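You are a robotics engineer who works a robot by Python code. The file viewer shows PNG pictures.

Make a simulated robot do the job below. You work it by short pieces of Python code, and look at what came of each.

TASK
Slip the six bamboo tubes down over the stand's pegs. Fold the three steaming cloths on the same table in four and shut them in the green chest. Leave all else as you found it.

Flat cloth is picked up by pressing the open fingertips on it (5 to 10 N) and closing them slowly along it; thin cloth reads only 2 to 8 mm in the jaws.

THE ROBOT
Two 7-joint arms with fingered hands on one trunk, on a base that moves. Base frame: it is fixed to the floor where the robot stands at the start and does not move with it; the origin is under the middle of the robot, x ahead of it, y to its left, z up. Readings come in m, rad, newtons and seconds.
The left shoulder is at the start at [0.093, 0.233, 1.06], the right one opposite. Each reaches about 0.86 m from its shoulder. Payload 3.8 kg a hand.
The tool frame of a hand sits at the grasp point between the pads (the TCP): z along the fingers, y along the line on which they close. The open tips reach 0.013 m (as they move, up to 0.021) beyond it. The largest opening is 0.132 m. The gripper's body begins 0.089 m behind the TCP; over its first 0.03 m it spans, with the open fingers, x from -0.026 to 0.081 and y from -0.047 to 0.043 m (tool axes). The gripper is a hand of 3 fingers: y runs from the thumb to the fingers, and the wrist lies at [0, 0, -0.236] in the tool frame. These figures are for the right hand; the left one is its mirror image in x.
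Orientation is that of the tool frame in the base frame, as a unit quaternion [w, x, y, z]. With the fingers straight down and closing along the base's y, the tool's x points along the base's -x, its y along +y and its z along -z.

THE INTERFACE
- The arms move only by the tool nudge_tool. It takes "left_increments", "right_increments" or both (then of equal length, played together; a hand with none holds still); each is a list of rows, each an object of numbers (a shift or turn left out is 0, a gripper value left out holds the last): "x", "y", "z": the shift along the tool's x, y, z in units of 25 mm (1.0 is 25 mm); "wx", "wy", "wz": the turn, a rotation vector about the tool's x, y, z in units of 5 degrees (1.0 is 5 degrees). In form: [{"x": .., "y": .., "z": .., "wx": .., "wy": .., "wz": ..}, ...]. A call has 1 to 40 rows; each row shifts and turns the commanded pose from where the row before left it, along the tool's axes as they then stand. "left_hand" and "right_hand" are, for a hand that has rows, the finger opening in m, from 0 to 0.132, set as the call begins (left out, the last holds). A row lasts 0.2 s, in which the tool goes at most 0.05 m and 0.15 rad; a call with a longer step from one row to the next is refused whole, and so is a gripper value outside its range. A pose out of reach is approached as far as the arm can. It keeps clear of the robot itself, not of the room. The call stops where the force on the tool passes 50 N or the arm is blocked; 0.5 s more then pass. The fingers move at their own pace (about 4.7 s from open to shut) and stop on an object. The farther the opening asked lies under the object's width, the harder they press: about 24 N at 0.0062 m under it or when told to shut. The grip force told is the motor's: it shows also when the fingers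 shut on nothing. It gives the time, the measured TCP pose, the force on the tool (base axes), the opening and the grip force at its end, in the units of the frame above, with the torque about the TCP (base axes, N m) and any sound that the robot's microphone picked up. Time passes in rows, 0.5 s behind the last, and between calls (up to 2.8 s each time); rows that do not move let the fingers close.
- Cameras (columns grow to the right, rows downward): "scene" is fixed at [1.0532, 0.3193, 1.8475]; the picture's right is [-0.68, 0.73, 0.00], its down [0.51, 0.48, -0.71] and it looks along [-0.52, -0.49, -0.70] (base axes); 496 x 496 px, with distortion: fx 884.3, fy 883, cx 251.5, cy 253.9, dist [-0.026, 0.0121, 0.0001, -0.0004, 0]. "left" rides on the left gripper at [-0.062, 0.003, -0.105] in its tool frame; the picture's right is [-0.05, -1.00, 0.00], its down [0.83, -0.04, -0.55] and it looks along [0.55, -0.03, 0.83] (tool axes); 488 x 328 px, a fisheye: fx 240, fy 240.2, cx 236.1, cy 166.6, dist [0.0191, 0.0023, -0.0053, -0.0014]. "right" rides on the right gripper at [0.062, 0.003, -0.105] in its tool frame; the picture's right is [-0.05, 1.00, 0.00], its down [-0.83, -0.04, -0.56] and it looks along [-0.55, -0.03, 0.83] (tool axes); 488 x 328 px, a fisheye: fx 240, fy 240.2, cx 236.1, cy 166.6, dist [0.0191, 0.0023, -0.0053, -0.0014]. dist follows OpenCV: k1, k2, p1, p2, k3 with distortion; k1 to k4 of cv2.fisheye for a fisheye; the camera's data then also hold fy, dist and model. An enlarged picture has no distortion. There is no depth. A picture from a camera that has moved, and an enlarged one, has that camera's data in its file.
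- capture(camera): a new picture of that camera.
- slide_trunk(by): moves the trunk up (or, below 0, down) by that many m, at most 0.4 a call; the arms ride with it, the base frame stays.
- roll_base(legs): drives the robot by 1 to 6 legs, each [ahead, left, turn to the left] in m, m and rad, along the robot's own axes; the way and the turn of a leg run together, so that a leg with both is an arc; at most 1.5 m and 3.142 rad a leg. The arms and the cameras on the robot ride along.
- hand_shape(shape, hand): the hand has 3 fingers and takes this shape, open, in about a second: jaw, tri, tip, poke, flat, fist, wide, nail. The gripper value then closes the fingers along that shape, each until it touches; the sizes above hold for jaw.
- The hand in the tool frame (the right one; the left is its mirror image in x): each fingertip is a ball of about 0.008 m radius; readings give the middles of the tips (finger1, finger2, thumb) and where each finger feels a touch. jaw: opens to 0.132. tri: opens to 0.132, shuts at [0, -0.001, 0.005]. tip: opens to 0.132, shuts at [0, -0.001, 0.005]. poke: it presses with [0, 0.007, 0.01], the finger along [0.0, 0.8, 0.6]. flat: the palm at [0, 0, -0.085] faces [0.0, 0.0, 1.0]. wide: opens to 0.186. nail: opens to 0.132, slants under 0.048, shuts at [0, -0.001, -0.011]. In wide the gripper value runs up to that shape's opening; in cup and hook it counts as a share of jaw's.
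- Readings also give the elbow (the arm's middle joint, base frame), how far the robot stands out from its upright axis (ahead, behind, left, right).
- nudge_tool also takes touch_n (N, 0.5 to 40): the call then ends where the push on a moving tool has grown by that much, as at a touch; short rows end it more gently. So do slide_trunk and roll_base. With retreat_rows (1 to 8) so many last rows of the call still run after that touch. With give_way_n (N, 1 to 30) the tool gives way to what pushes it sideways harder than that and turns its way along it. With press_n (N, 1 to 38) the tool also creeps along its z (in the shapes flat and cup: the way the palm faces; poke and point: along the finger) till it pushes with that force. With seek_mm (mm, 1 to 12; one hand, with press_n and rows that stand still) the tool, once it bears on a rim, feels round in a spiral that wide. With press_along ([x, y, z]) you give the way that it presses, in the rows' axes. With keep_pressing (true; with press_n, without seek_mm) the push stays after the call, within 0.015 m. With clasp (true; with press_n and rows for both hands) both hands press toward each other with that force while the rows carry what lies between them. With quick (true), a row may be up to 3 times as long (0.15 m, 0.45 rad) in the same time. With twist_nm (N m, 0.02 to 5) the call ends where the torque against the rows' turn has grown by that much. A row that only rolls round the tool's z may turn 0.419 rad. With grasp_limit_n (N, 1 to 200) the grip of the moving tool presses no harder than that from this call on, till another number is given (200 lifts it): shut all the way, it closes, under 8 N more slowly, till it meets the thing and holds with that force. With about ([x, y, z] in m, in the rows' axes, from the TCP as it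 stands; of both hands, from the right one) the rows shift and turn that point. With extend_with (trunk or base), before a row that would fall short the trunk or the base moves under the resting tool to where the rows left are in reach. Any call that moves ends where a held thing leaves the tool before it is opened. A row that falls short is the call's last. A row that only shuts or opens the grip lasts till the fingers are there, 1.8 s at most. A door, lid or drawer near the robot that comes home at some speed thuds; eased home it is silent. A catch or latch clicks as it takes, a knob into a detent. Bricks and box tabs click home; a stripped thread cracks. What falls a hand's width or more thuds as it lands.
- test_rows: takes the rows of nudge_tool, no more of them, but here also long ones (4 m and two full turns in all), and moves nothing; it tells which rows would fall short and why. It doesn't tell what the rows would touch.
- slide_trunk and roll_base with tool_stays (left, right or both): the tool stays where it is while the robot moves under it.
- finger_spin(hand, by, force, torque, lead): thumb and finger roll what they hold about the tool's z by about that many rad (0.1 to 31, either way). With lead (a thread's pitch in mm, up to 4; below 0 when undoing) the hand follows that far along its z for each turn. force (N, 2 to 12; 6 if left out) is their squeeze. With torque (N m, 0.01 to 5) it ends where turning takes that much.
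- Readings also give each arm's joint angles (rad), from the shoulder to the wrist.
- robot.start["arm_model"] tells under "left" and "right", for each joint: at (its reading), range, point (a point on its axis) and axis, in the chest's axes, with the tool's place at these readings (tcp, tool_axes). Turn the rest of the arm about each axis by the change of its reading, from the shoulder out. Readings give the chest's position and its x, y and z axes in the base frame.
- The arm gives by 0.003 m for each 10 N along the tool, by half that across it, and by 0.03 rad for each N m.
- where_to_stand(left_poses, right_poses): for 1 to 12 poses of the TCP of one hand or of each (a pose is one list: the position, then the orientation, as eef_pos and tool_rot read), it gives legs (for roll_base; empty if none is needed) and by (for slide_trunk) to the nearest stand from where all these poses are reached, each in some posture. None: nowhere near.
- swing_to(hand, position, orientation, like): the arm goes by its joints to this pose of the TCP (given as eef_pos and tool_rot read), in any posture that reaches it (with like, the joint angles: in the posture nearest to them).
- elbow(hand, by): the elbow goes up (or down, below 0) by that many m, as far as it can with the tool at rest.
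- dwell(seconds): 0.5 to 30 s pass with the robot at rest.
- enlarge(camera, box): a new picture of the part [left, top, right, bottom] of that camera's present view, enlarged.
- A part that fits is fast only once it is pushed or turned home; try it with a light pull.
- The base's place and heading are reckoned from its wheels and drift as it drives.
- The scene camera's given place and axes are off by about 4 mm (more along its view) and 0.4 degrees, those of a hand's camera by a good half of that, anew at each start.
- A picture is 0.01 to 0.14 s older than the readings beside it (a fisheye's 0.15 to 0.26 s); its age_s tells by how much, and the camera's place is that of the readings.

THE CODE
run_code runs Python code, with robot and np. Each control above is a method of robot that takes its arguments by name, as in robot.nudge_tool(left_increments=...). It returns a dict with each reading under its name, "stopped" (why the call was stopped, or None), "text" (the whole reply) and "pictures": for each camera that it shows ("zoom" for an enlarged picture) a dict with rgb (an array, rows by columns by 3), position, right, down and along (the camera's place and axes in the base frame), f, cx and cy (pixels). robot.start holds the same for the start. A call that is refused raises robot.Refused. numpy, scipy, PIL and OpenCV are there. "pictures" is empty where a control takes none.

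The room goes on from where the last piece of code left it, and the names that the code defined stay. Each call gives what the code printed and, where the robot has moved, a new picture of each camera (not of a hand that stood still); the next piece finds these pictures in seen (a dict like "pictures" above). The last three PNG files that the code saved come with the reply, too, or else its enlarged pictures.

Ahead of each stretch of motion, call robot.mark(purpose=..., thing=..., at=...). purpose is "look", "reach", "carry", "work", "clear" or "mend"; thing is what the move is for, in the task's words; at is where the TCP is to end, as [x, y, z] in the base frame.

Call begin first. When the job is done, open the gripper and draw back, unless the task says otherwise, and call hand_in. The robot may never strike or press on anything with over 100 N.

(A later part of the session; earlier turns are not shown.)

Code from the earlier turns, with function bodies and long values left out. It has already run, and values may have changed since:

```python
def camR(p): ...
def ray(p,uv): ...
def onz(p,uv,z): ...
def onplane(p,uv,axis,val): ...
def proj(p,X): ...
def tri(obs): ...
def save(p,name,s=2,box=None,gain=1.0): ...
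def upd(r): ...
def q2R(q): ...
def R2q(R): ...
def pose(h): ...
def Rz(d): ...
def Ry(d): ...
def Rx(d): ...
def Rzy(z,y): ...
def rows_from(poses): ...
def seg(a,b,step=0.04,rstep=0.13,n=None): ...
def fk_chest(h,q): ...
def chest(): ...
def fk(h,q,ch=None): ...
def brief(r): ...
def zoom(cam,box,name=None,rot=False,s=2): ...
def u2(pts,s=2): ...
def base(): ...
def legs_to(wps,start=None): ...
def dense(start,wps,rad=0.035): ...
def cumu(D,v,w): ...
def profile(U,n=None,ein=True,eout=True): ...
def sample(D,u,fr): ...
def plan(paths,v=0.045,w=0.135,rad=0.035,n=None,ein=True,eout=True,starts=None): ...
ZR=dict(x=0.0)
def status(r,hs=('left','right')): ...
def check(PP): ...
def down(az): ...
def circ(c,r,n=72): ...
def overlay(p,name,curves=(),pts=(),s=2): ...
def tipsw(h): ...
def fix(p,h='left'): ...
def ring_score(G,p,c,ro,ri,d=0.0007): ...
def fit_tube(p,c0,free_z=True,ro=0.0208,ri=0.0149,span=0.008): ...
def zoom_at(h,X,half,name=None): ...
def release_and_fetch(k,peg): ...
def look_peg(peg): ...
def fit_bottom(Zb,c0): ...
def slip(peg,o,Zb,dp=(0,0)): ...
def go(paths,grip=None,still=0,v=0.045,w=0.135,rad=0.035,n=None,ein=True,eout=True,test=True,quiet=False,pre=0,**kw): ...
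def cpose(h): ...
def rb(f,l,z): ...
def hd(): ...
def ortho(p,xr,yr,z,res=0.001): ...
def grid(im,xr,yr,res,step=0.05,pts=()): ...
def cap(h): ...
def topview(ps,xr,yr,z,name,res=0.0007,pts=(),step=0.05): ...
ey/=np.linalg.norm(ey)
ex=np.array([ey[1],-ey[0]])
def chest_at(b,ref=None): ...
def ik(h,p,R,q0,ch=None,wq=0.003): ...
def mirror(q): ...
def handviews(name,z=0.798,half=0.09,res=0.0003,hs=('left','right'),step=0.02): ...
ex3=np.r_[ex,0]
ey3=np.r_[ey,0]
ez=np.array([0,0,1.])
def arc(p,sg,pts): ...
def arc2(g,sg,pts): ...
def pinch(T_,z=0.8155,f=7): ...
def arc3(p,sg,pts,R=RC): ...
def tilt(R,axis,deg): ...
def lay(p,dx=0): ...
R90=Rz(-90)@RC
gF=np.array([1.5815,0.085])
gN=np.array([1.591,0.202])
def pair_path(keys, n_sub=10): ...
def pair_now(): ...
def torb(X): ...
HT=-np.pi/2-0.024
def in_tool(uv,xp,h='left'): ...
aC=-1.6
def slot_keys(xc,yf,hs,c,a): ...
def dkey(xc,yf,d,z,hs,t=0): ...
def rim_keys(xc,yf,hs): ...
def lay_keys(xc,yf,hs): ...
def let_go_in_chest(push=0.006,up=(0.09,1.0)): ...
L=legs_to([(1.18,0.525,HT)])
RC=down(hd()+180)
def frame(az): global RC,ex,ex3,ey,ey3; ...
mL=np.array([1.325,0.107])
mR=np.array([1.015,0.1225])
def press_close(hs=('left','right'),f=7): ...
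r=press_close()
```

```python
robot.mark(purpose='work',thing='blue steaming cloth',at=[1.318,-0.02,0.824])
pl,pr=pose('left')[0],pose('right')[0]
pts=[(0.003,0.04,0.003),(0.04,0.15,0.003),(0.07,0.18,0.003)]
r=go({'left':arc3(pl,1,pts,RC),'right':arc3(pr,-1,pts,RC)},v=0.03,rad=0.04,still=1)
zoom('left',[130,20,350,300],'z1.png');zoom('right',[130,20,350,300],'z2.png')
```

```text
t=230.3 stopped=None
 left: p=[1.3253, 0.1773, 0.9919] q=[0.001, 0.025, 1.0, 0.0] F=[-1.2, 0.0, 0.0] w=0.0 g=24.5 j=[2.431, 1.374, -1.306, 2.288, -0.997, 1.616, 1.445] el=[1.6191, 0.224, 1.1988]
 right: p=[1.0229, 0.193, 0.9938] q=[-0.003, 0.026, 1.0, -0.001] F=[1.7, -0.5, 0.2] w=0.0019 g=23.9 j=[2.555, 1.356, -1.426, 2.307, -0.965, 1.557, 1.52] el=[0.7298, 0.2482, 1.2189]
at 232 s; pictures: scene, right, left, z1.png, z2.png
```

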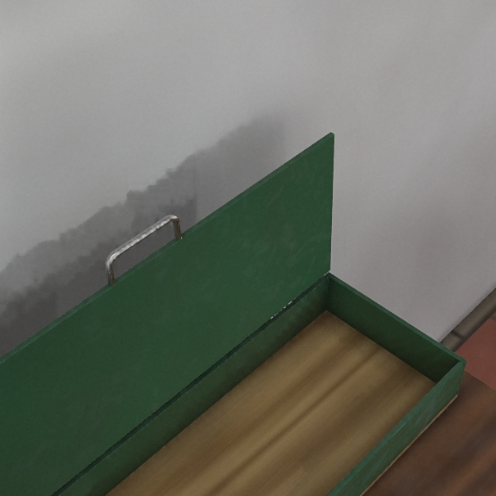

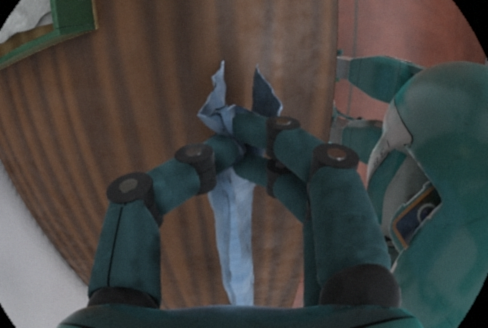

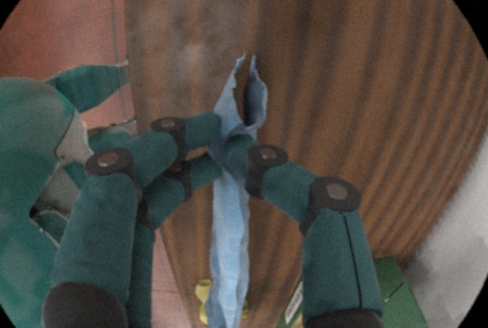

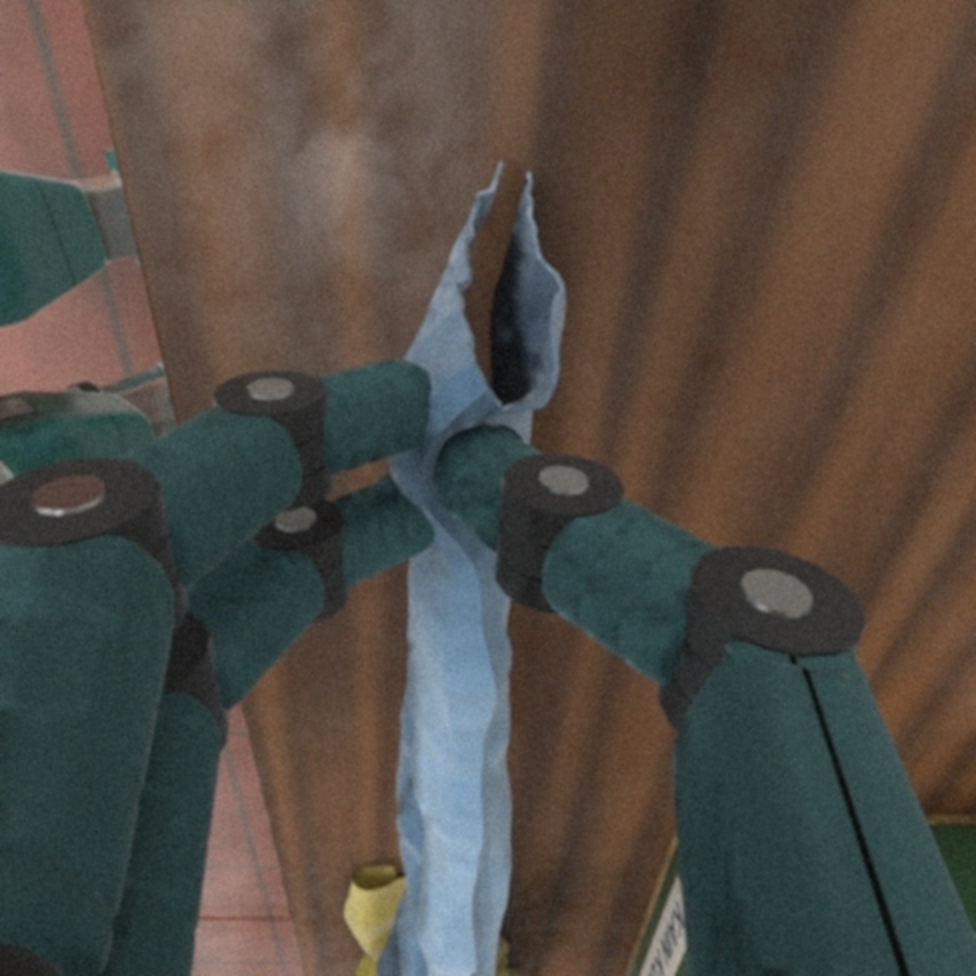

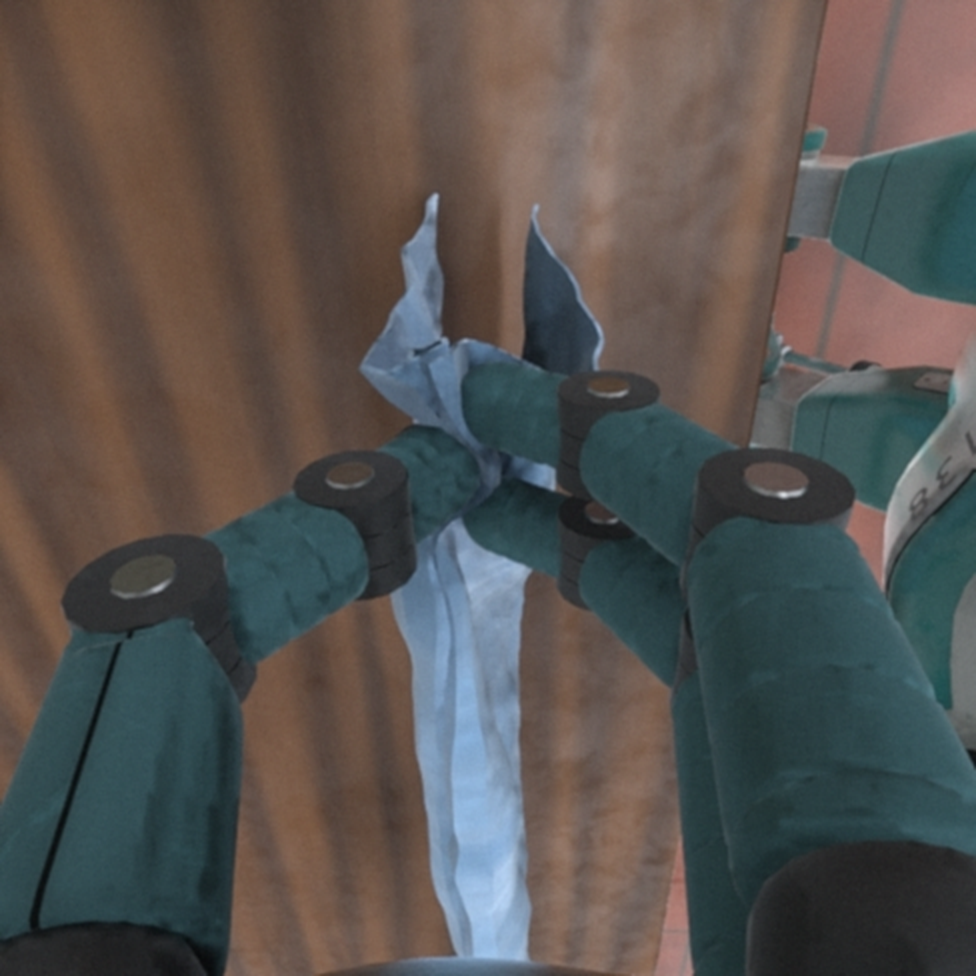

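```python
def lay_half(dx=0.0,D=0.21):
    RT=tilt(RC,ex3,20)
    def lay(p):
        b=np.r_[p[:2],0]+dx*ex3
        return [(b-0.03*ey3+0.972*ez,RC),(b-(D-0.04)*ey3+0.848*ez,tilt(RC,ex3,16)),(b-D*ey3+0.825*ez,RT)]
    pl,pr=pose('left')[0],pose('right')[0]
    r=go({'left':lay(pl),'right':lay(pr)},v=0.024,rad=0.03)
    pl,pr=pose('left')[0],pose('right')[0]
    robot.mark(purpose='clear',thing='steaming cloth',at=[float(pl[0]),float(pl[1]-0.03),0.86])
    go({'left':[(pl-0.018*ey3+0.002*ez,RT)],'right':[(pr-0.018*ey3+0.002*ez,RT)]},grip={'left':0.045,'right':0.045},n=4,ein=False,eout=False,quiet=True)
    return (pl+pr)[:2]/2,RT
def to_inline(m,RT,thing,zh=0.88):
    global gF,gN,R90
    ctr=m+0.066*ey; gF=ctr-0.060*ey; gN=ctr+0.056*ey; R90=Rz(-90)@RC
    pl,pr=pose('left')[0],pose('right')[0]
    robot.mark(purpose='reach',thing=thing,at=[*map(float,gF),0.816])
    return go({'left':[(pl-0.012*ey3+0.035*ez,RT),(np.r_[gF,zh]+0.02*ez+0.05*ex3,Rz(-60)@RC),(np.r_[gF,zh],R90)],
          'right':[(pr-0.012*ey3+0.035*ez,RT),(np.r_[gN,zh]+0.02*ez-0.05*ex3,Rz(-60)@RC),(np.r_[gN,zh],R90)]},v=0.035,rad=0.02,still=1)
m,RT=lay_half(0.01)
r=to_inline(m,RT,'blue steaming cloth')
topview([cap('left'),cap('right')],(0.96,1.40),(-0.10,0.22),0.803,'z3.png',res=0.0006,pts=list(tipsw('left'))+list(tipsw('right')))
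```

```text
t=235.5 stopped=None
 left: p=[1.3225, -0.0333, 0.8254] q=[0.004, 0.029, 0.984, 0.174] F=[-2.7, 0.5, -0.2] w=0.0 g=24.1 j=[2.047, 0.86, -1.515, 1.175, -1.178, 1.696, 0.707] el=[1.5029, 0.119, 1.0841]
 right: p=[1.0215, -0.0173, 0.8235] q=[0.008, 0.026, 0.984, 0.175] F=[3.5, -0.5, 0.5] w=0.0019 g=24.2 j=[2.096, 0.869, -1.613, 1.227, -1.086, 1.616, 0.792] el=[0.8351, 0.134, 1.0971]
t=240.7 stopped=None
 left: p=[1.1717, -0.0189, 0.8792] q=[0.002, 0.725, 0.689, 0.003] F=[0.0, 0.1, 0.2] w=0.0449 g=0.0 j=[2.175, 0.689, -1.393, 1.419, -1.398, 1.567, -0.4] el=[1.44, 0.1101, 1.114]
 right: p=[1.1781, 0.096, 0.8798] q=[-0.002, 0.725, 0.688, -0.002] F=[0.5, -0.7, 0.6] w=0.0457 g=0.1 j=[2.663, 0.702, -1.951, 1.852, -1.012, 1.073, 3.007] el=[0.9209, 0.1701, 1.246]
at 241 s; pictures: scene, right, left, z3.png
```

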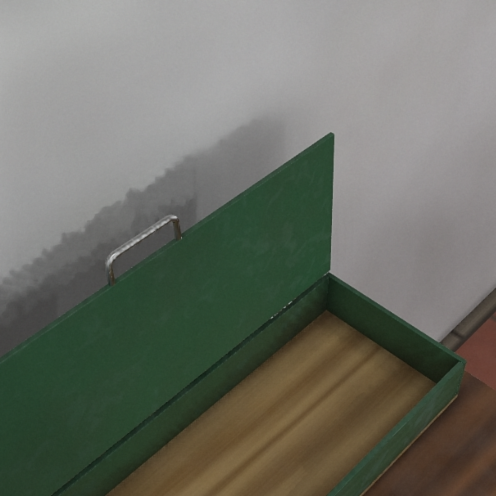

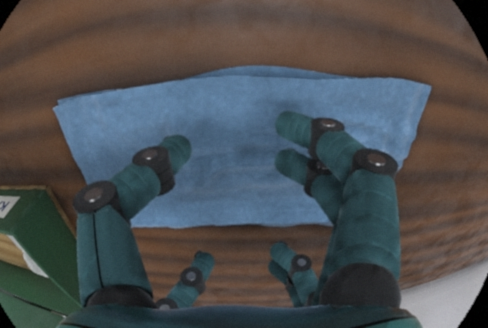

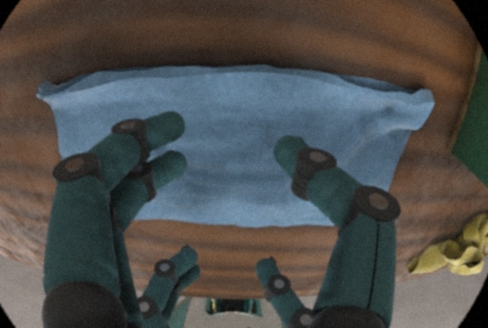

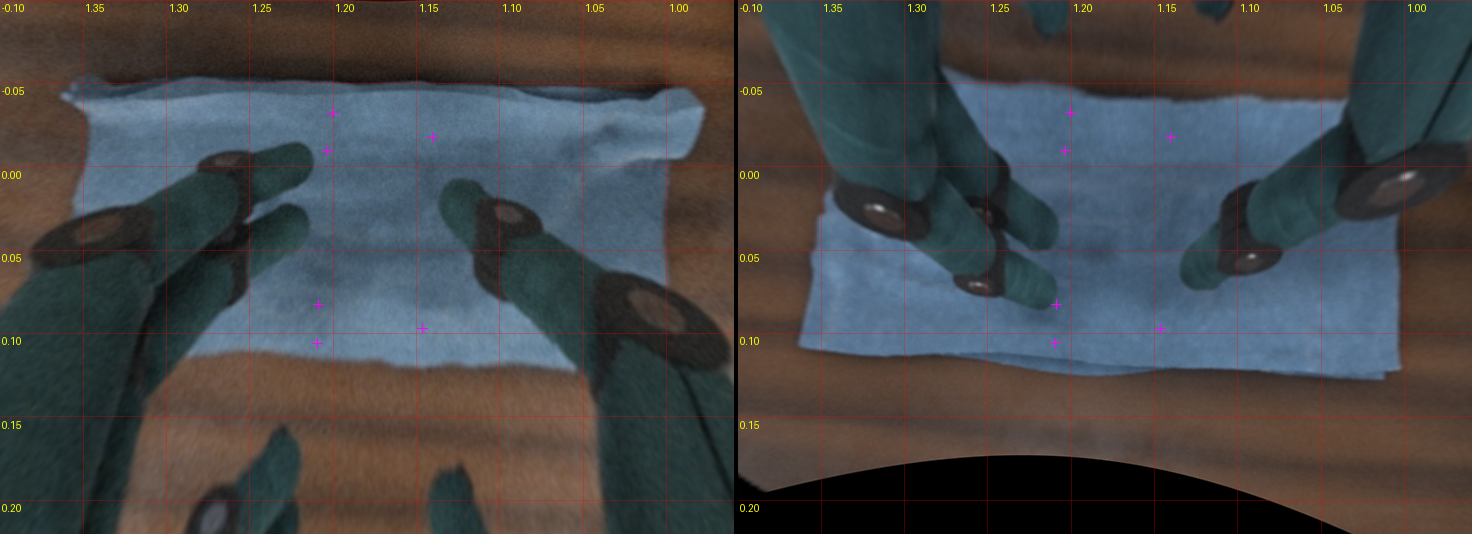

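```python
gF=np.array([1.174,-0.0245]); gN=np.array([1.183,0.093])
r=go({'left':[(np.r_[gF,0.845],R90),np.r_[gF,0.818]],'right':[(np.r_[gN,0.845],R90),np.r_[gN,0.818]]},v=0.03,quiet=True)
r=press_close(f=8)
robot.mark(purpose='work',thing='blue steaming cloth',at=[1.22,0.0,1.07])
pl,pr=pose('left')[0],pose('right')[0]
r=go({'left':[(pl+0.07*ez+0.0015*ey3,R90)],'right':[(pr+0.07*ez-0.0015*ey3,R90)]},v=0.03,still=0)
zoom('left',[110,20,370,260],'z1.png');zoom('right',[110,20,370,260],'z2.png')
```

```text
pressed [([1.1742, -0.024, 0.8139], [0.5, 0.1, 5.4]), ([1.1839, 0.0941, 0.8145], [0.5, -0.6, 5.5])]
t=245.9 stopped=None
 left: p=[1.1741, -0.0236, 0.8134] q=[-0.002, 0.728, 0.686, -0.001] F=[1.4, 1.7, 5.8] w=0.0058 g=24.3 j=[2.07, 0.668, -1.438, 1.419, -1.478, 1.461, -0.415] el=[1.442, 0.106, 1.079]
 right: p=[1.1848, 0.0928, 0.8143] q=[0.001, 0.725, 0.688, 0.004] F=[2.1, -1.8, 6.4] w=0.0033 g=23.9 j=[2.623, 0.588, -2.096, 1.838, -1.037, 0.874, 3.012] el=[0.952, 0.159, 1.2289]
t=247.5 stopped=None
 left: p=[1.1739, -0.0225, 0.8811] q=[-0.002, 0.725, 0.689, -0.001] F=[0.1, 0.3, -0.1] w=0.0053 g=24.3 j=[2.164, 0.696, -1.379, 1.41, -1.403, 1.569, -0.414] el=[1.4429, 0.1101, 1.112]
 right: p=[1.184, 0.0923, 0.8814] q=[-0.002, 0.725, 0.689, -0.002] F=[0.5, -0.7, 0.5] w=0.0033 g=23.8 j=[2.719, 0.658, -2.025, 1.822, -0.937, 1.023, 2.951] el=[0.9359, 0.1779, 1.2588]
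at 248 s; pictures: scene, right, left, z1.png, z2.png
```

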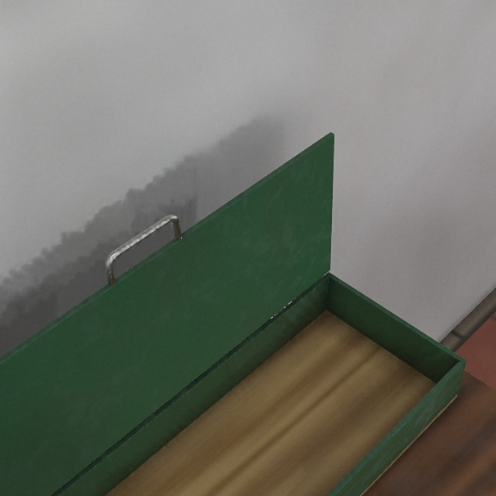

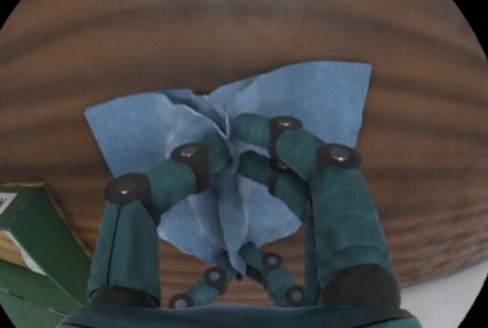

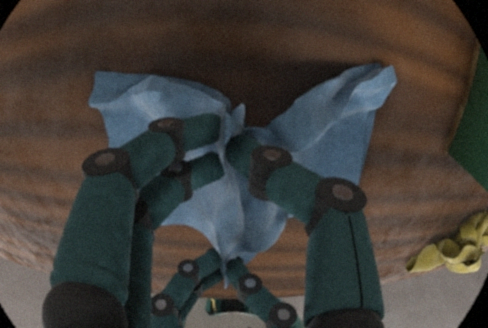

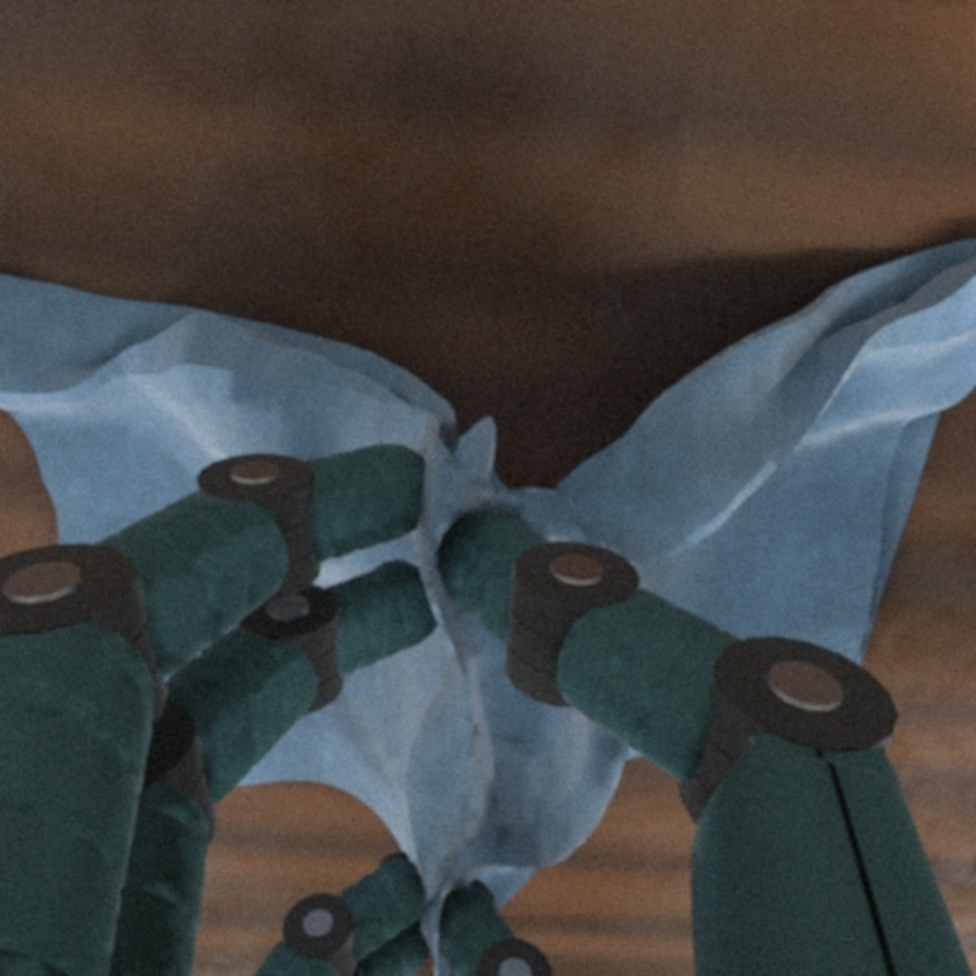

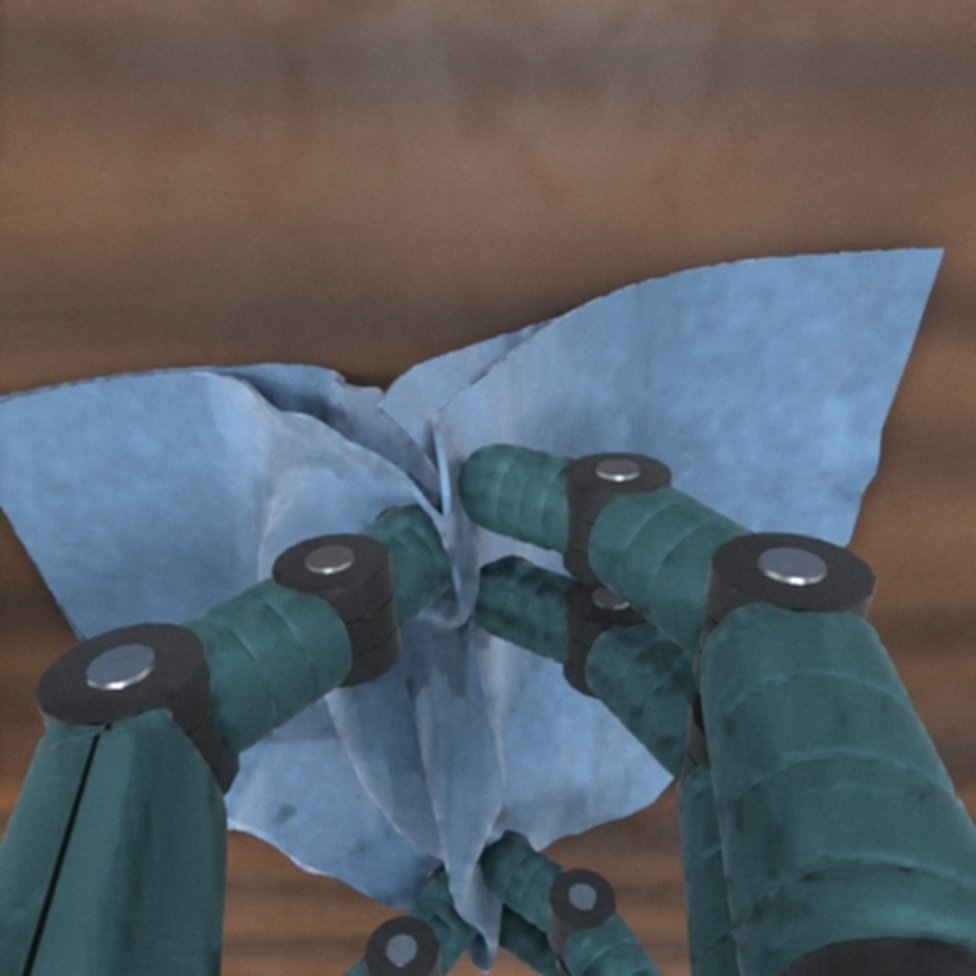

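```python
c,a,hs=pair_now(); print(c,a,hs)
c1=np.r_[c[:2],0.985]; c2=rb(0.53,0,1.078)
r=go(pair_path([(c,a,hs,0),(c1,a,hs,0),(c2,hd()+90,hs-0.004,0)]),v=0.035,w=0.11,rad=0.02)
robot.mark(purpose='carry',thing='blue steaming cloth',at=[0.675,-0.14,0.836])
L=legs_to([(0.635,0.517,HT)]); print(L)
r=upd(robot.roll_base(legs=L)); status(r); print(base())
topview([cap('left'),cap('right')],(0.25,0.97),(-0.28,0.36),0.881,'z3.png',res=0.001)
zoom('left',[110,20,370,260],'z1.png');zoom('right',[110,20,370,260],'z2.png')
```

```text
[1.1789 0.0349 0.8812] -95.0278849630876 0.05762191423408285
t=252.1 stopped=None
 left: p=[1.2185, -0.0046, 1.0779] q=[0.003, 0.007, 1.0, -0.003] F=[-0.9, -0.1, -0.1] w=0.005 g=23.9 j=[2.534, 0.817, -1.417, 1.276, -1.117, 1.827, 1.07] el=[1.457, 0.153, 1.2269]
 right: p=[1.1131, -0.0025, 1.078] q=[0.0, 0.009, 1.0, -0.001] F=[1.6, -0.6, 0.1] w=0.0032 g=24.3 j=[2.588, 0.826, -1.515, 1.276, -1.051, 1.775, 1.031] el=[0.882, 0.172, 1.2391]
[[0.0198, -0.5407, -0.0068]]
t=257.6 stopped=None
 left: p=[0.6803, -0.0215, 1.0778] q=[0.003, 0.01, 1.0, -0.003] F=[-0.9, 0.0, -0.1] w=0.005 g=24.4 j=[2.534, 0.817, -1.417, 1.276, -1.117, 1.827, 1.068] el=[0.918, 0.135, 1.227]
 right: p=[0.5747, -0.0192, 1.0782] q=[0.0, 0.011, 1.0, -0.002] F=[1.6, -0.4, 0.5] w=0.0032 g=23.7 j=[2.59, 0.826, -1.515, 1.274, -1.051, 1.775, 1.033] el=[0.3429, 0.156, 1.2389]
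[ 0.6422  0.5088 -1.593 ]
at 259 s; pictures: scene, right, left, z3.png, z1.png, z2.png
```

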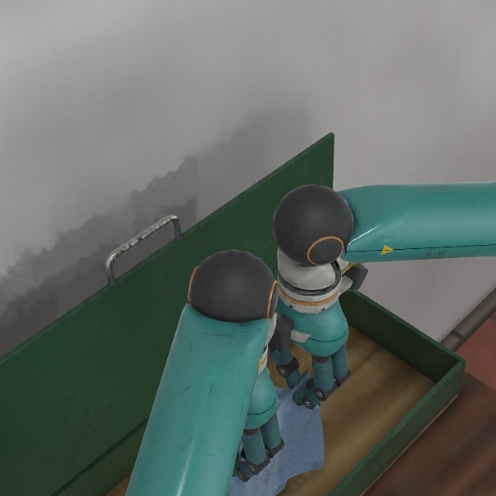

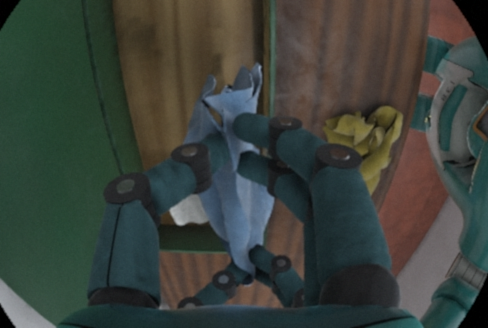

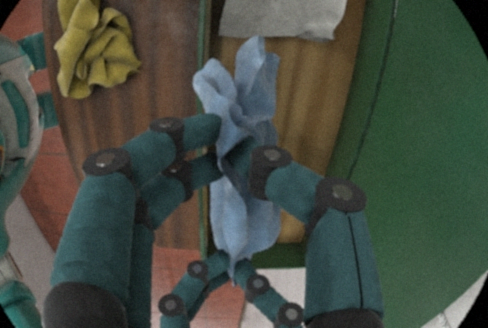

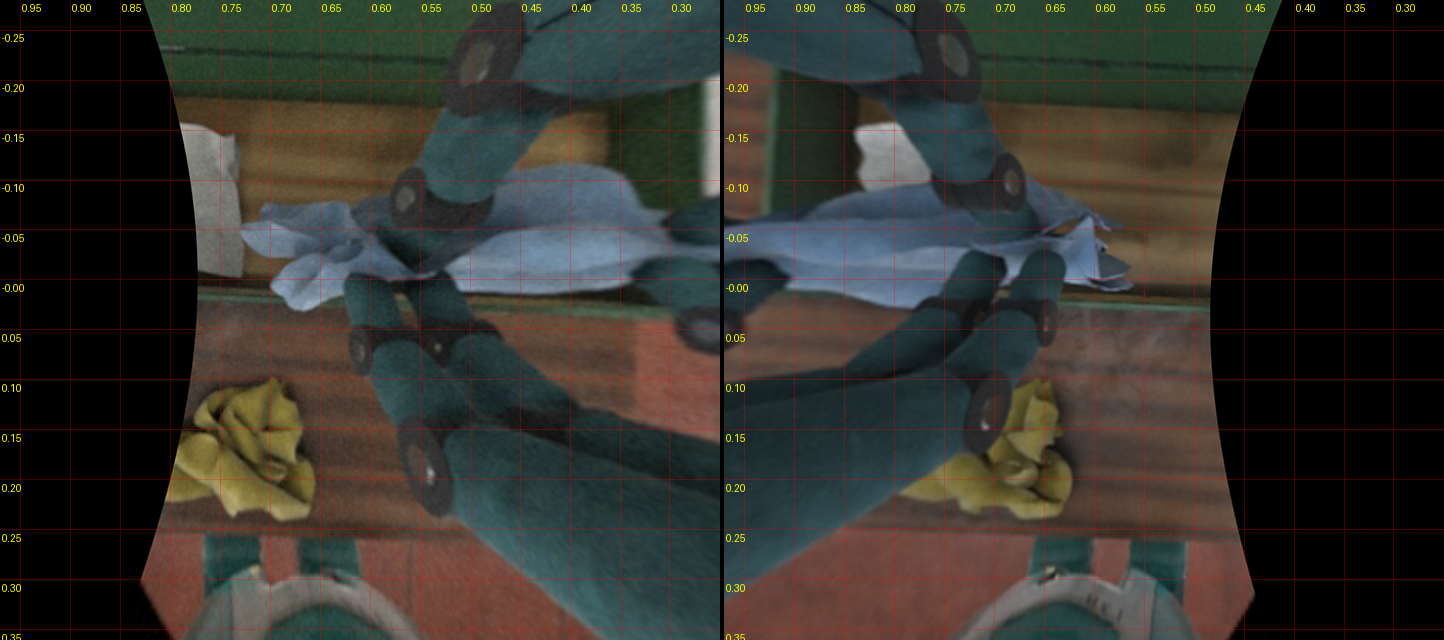

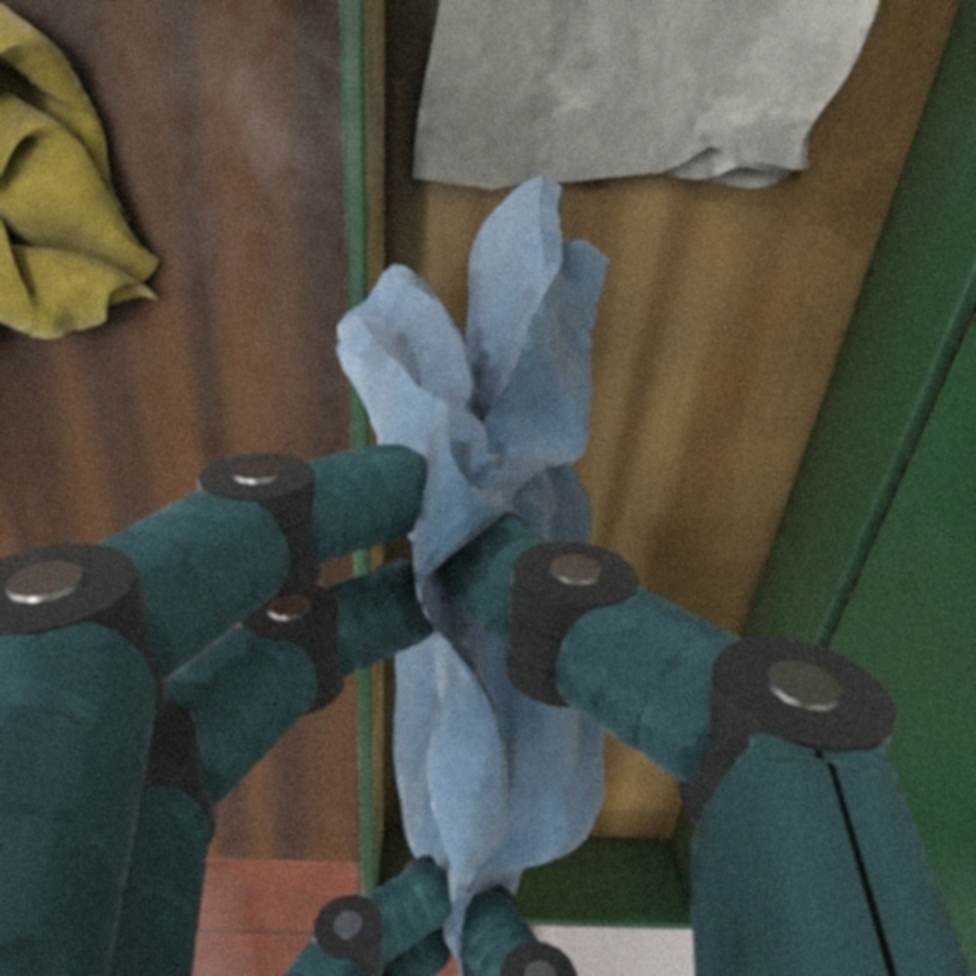

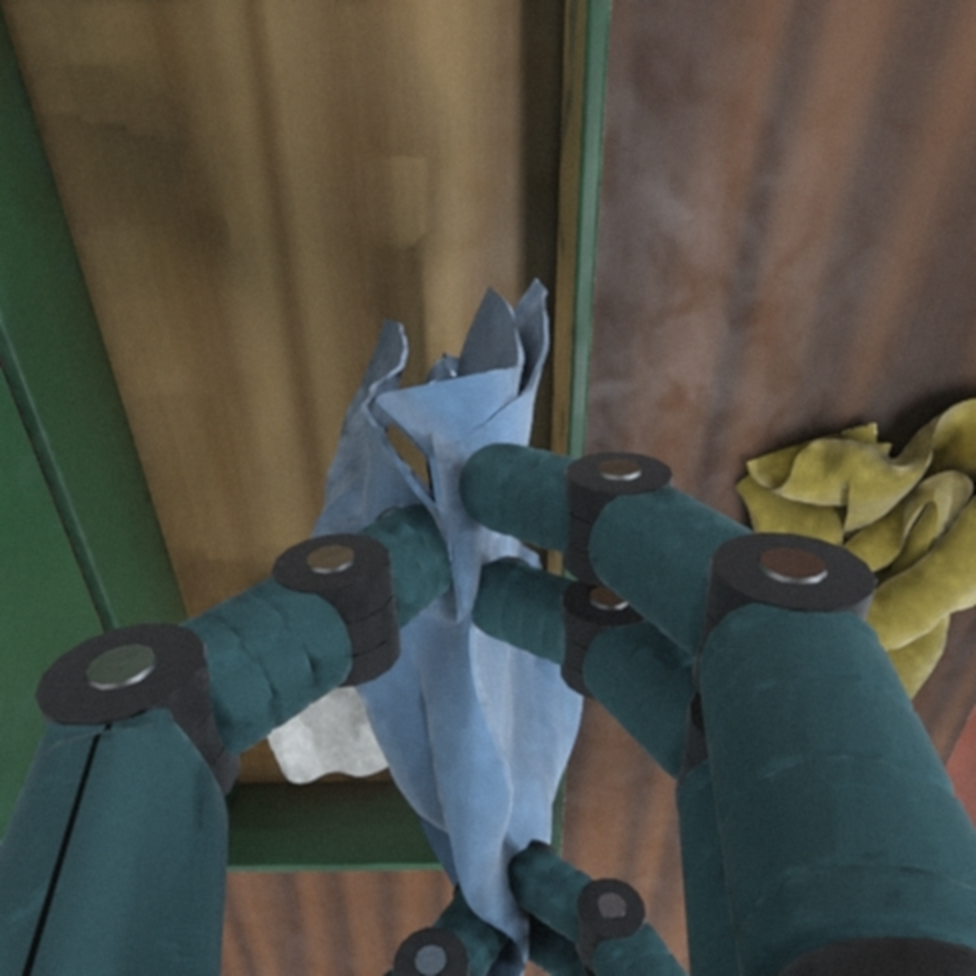

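```python
Zl=fix(zoom('left',[110,20,370,260]));Zr=fix(zoom('right',[110,20,370,260]),'right')
print(onz(Zl,u2([(363,10),(368,260),(372,700)]),0.881),onz(Zr,u2([(592,10),(572,440)]),0.881),onz(Zl,u2([(415,178),(745,188)]),0.815))
XC,YF=0.626,0.019
c,a,hs=pair_now()
keys=[(c,a,hs,0),dkey(XC,YF,0.055,1.04,hs),dkey(XC,YF,0.045,0.995,hs),dkey(XC,YF,-0.017,0.98,hs)]
r=go(pair_path(keys),v=0.025,rad=0.025,still=1)
Za=fix(zoom('left',[130,20,350,200],'z1.png'));Zb=fix(zoom('right',[130,20,350,200],'z2.png'),'right')
```

```text
[[0.7755 0.0125 0.881 ]
 [0.7008 0.0143 0.881 ]
 [0.4763 0.0226 0.881 ]] [[0.4822 0.0279 0.881 ]
 [0.6299 0.0221 0.881 ]] [[ 0.7259 -0.0003  0.815 ]
 [ 0.7268 -0.1487  0.815 ]]
t=261.3 stopped=None
 left: p=[0.679, 0.0346, 0.9793] q=[0.002, 0.014, 1.0, 0.001] F=[0.0, 0.0, -0.2] w=0.005 g=23.8 j=[2.396, 0.934, -1.421, 1.726, -1.162, 1.614, 1.314] el=[0.9609, 0.1281, 1.192]
 right: p=[0.5736, 0.0376, 0.9805] q=[0.0, 0.012, 1.0, -0.002] F=[0.9, -0.5, 0.3] w=0.0032 g=24.1 j=[2.484, 0.955, -1.543, 1.738, -1.107, 1.538, 1.286] el=[0.298, 0.154, 1.2129]
at 262 s; pictures: scene, right, left, z1.png, z2.png
```

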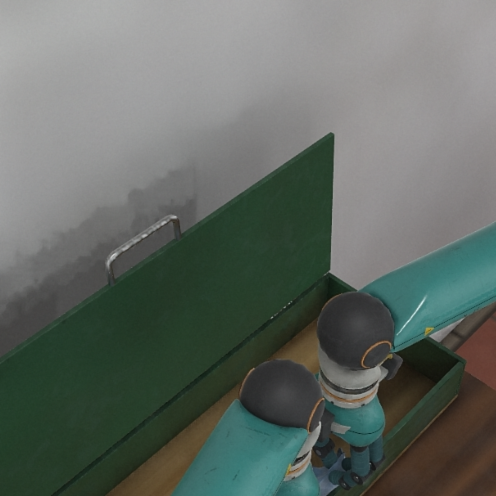

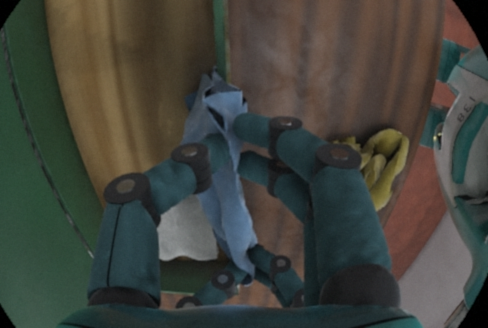

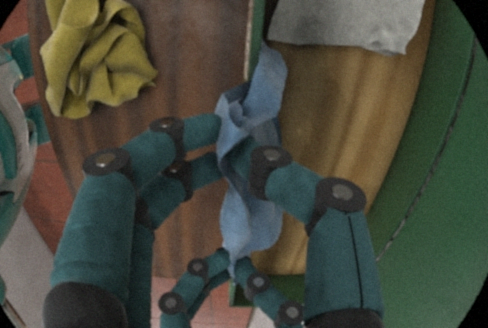

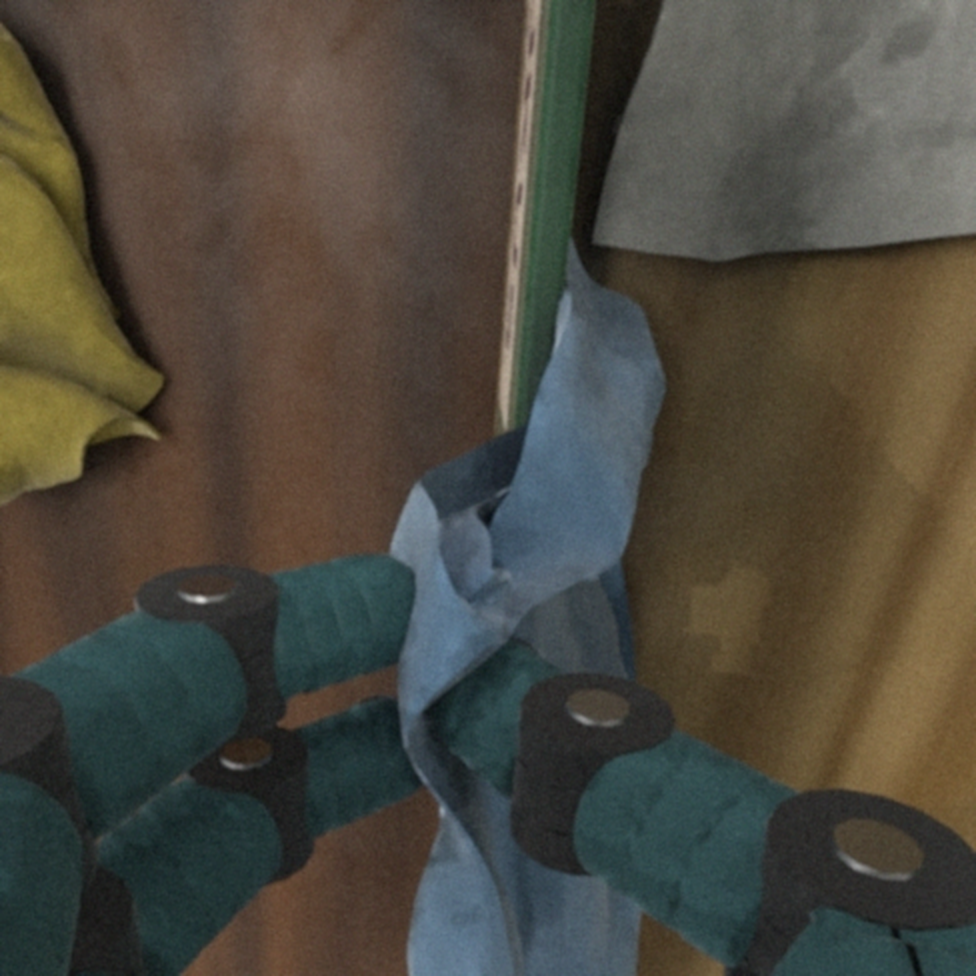

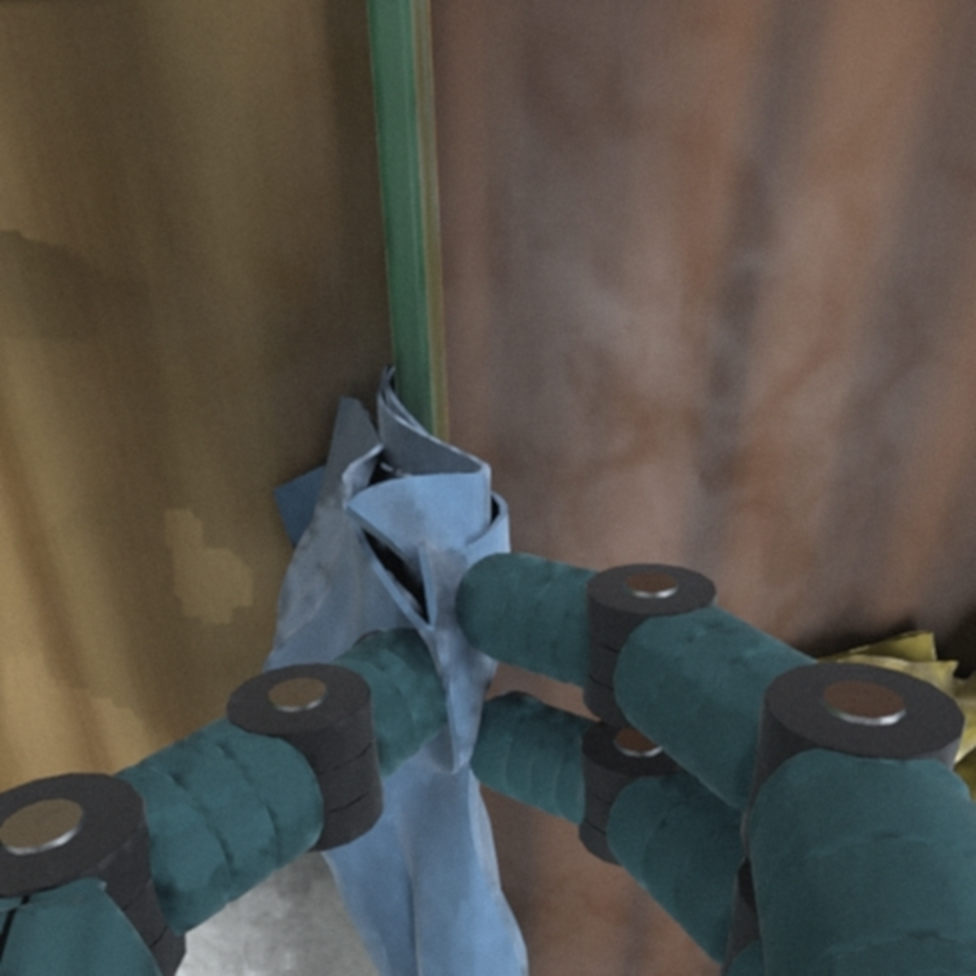

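```python
c,a,hs=pair_now(); print(hs)
r=go(pair_path([(c,a,hs,0)]+lay_keys(XC,YF,hs+0.002)),v=0.026,rad=0.02,still=1,ein=False)
topview([cap('left'),cap('right')],(0.47,0.77),(-0.25,0.06),0.815,'z3.png',res=0.00045,pts=list(tipsw('left'))+list(tipsw('right')))
Za=fix(zoom('left',[0,40,290,200],'z1.png'));Zb=fix(zoom('right',[170,50,480,220],'z2.png'),'right')
```

```text
0.052724756993275966
t=263.9 stopped=None
 left: p=[0.6742, -0.1475, 0.837] q=[-0.002, 0.015, 0.999, -0.051] F=[-4.2, 0.4, 1.0] w=0.005 g=23.7 j=[2.154, 0.63, -1.553, 1.035, -1.417, 1.391, 0.855] el=[0.884, 0.089, 1.0981]
 right: p=[0.5678, -0.1446, 0.8343] q=[0.003, 0.016, 0.999, -0.049] F=[4.7, 0.2, 0.7] w=0.0032 g=23.6 j=[2.183, 0.644, -1.63, 1.047, -1.354, 1.349, 0.859] el=[0.3721, 0.1019, 1.106]
at 264 s; pictures: scene, right, left, z3.png, z1.png, z2.png
```

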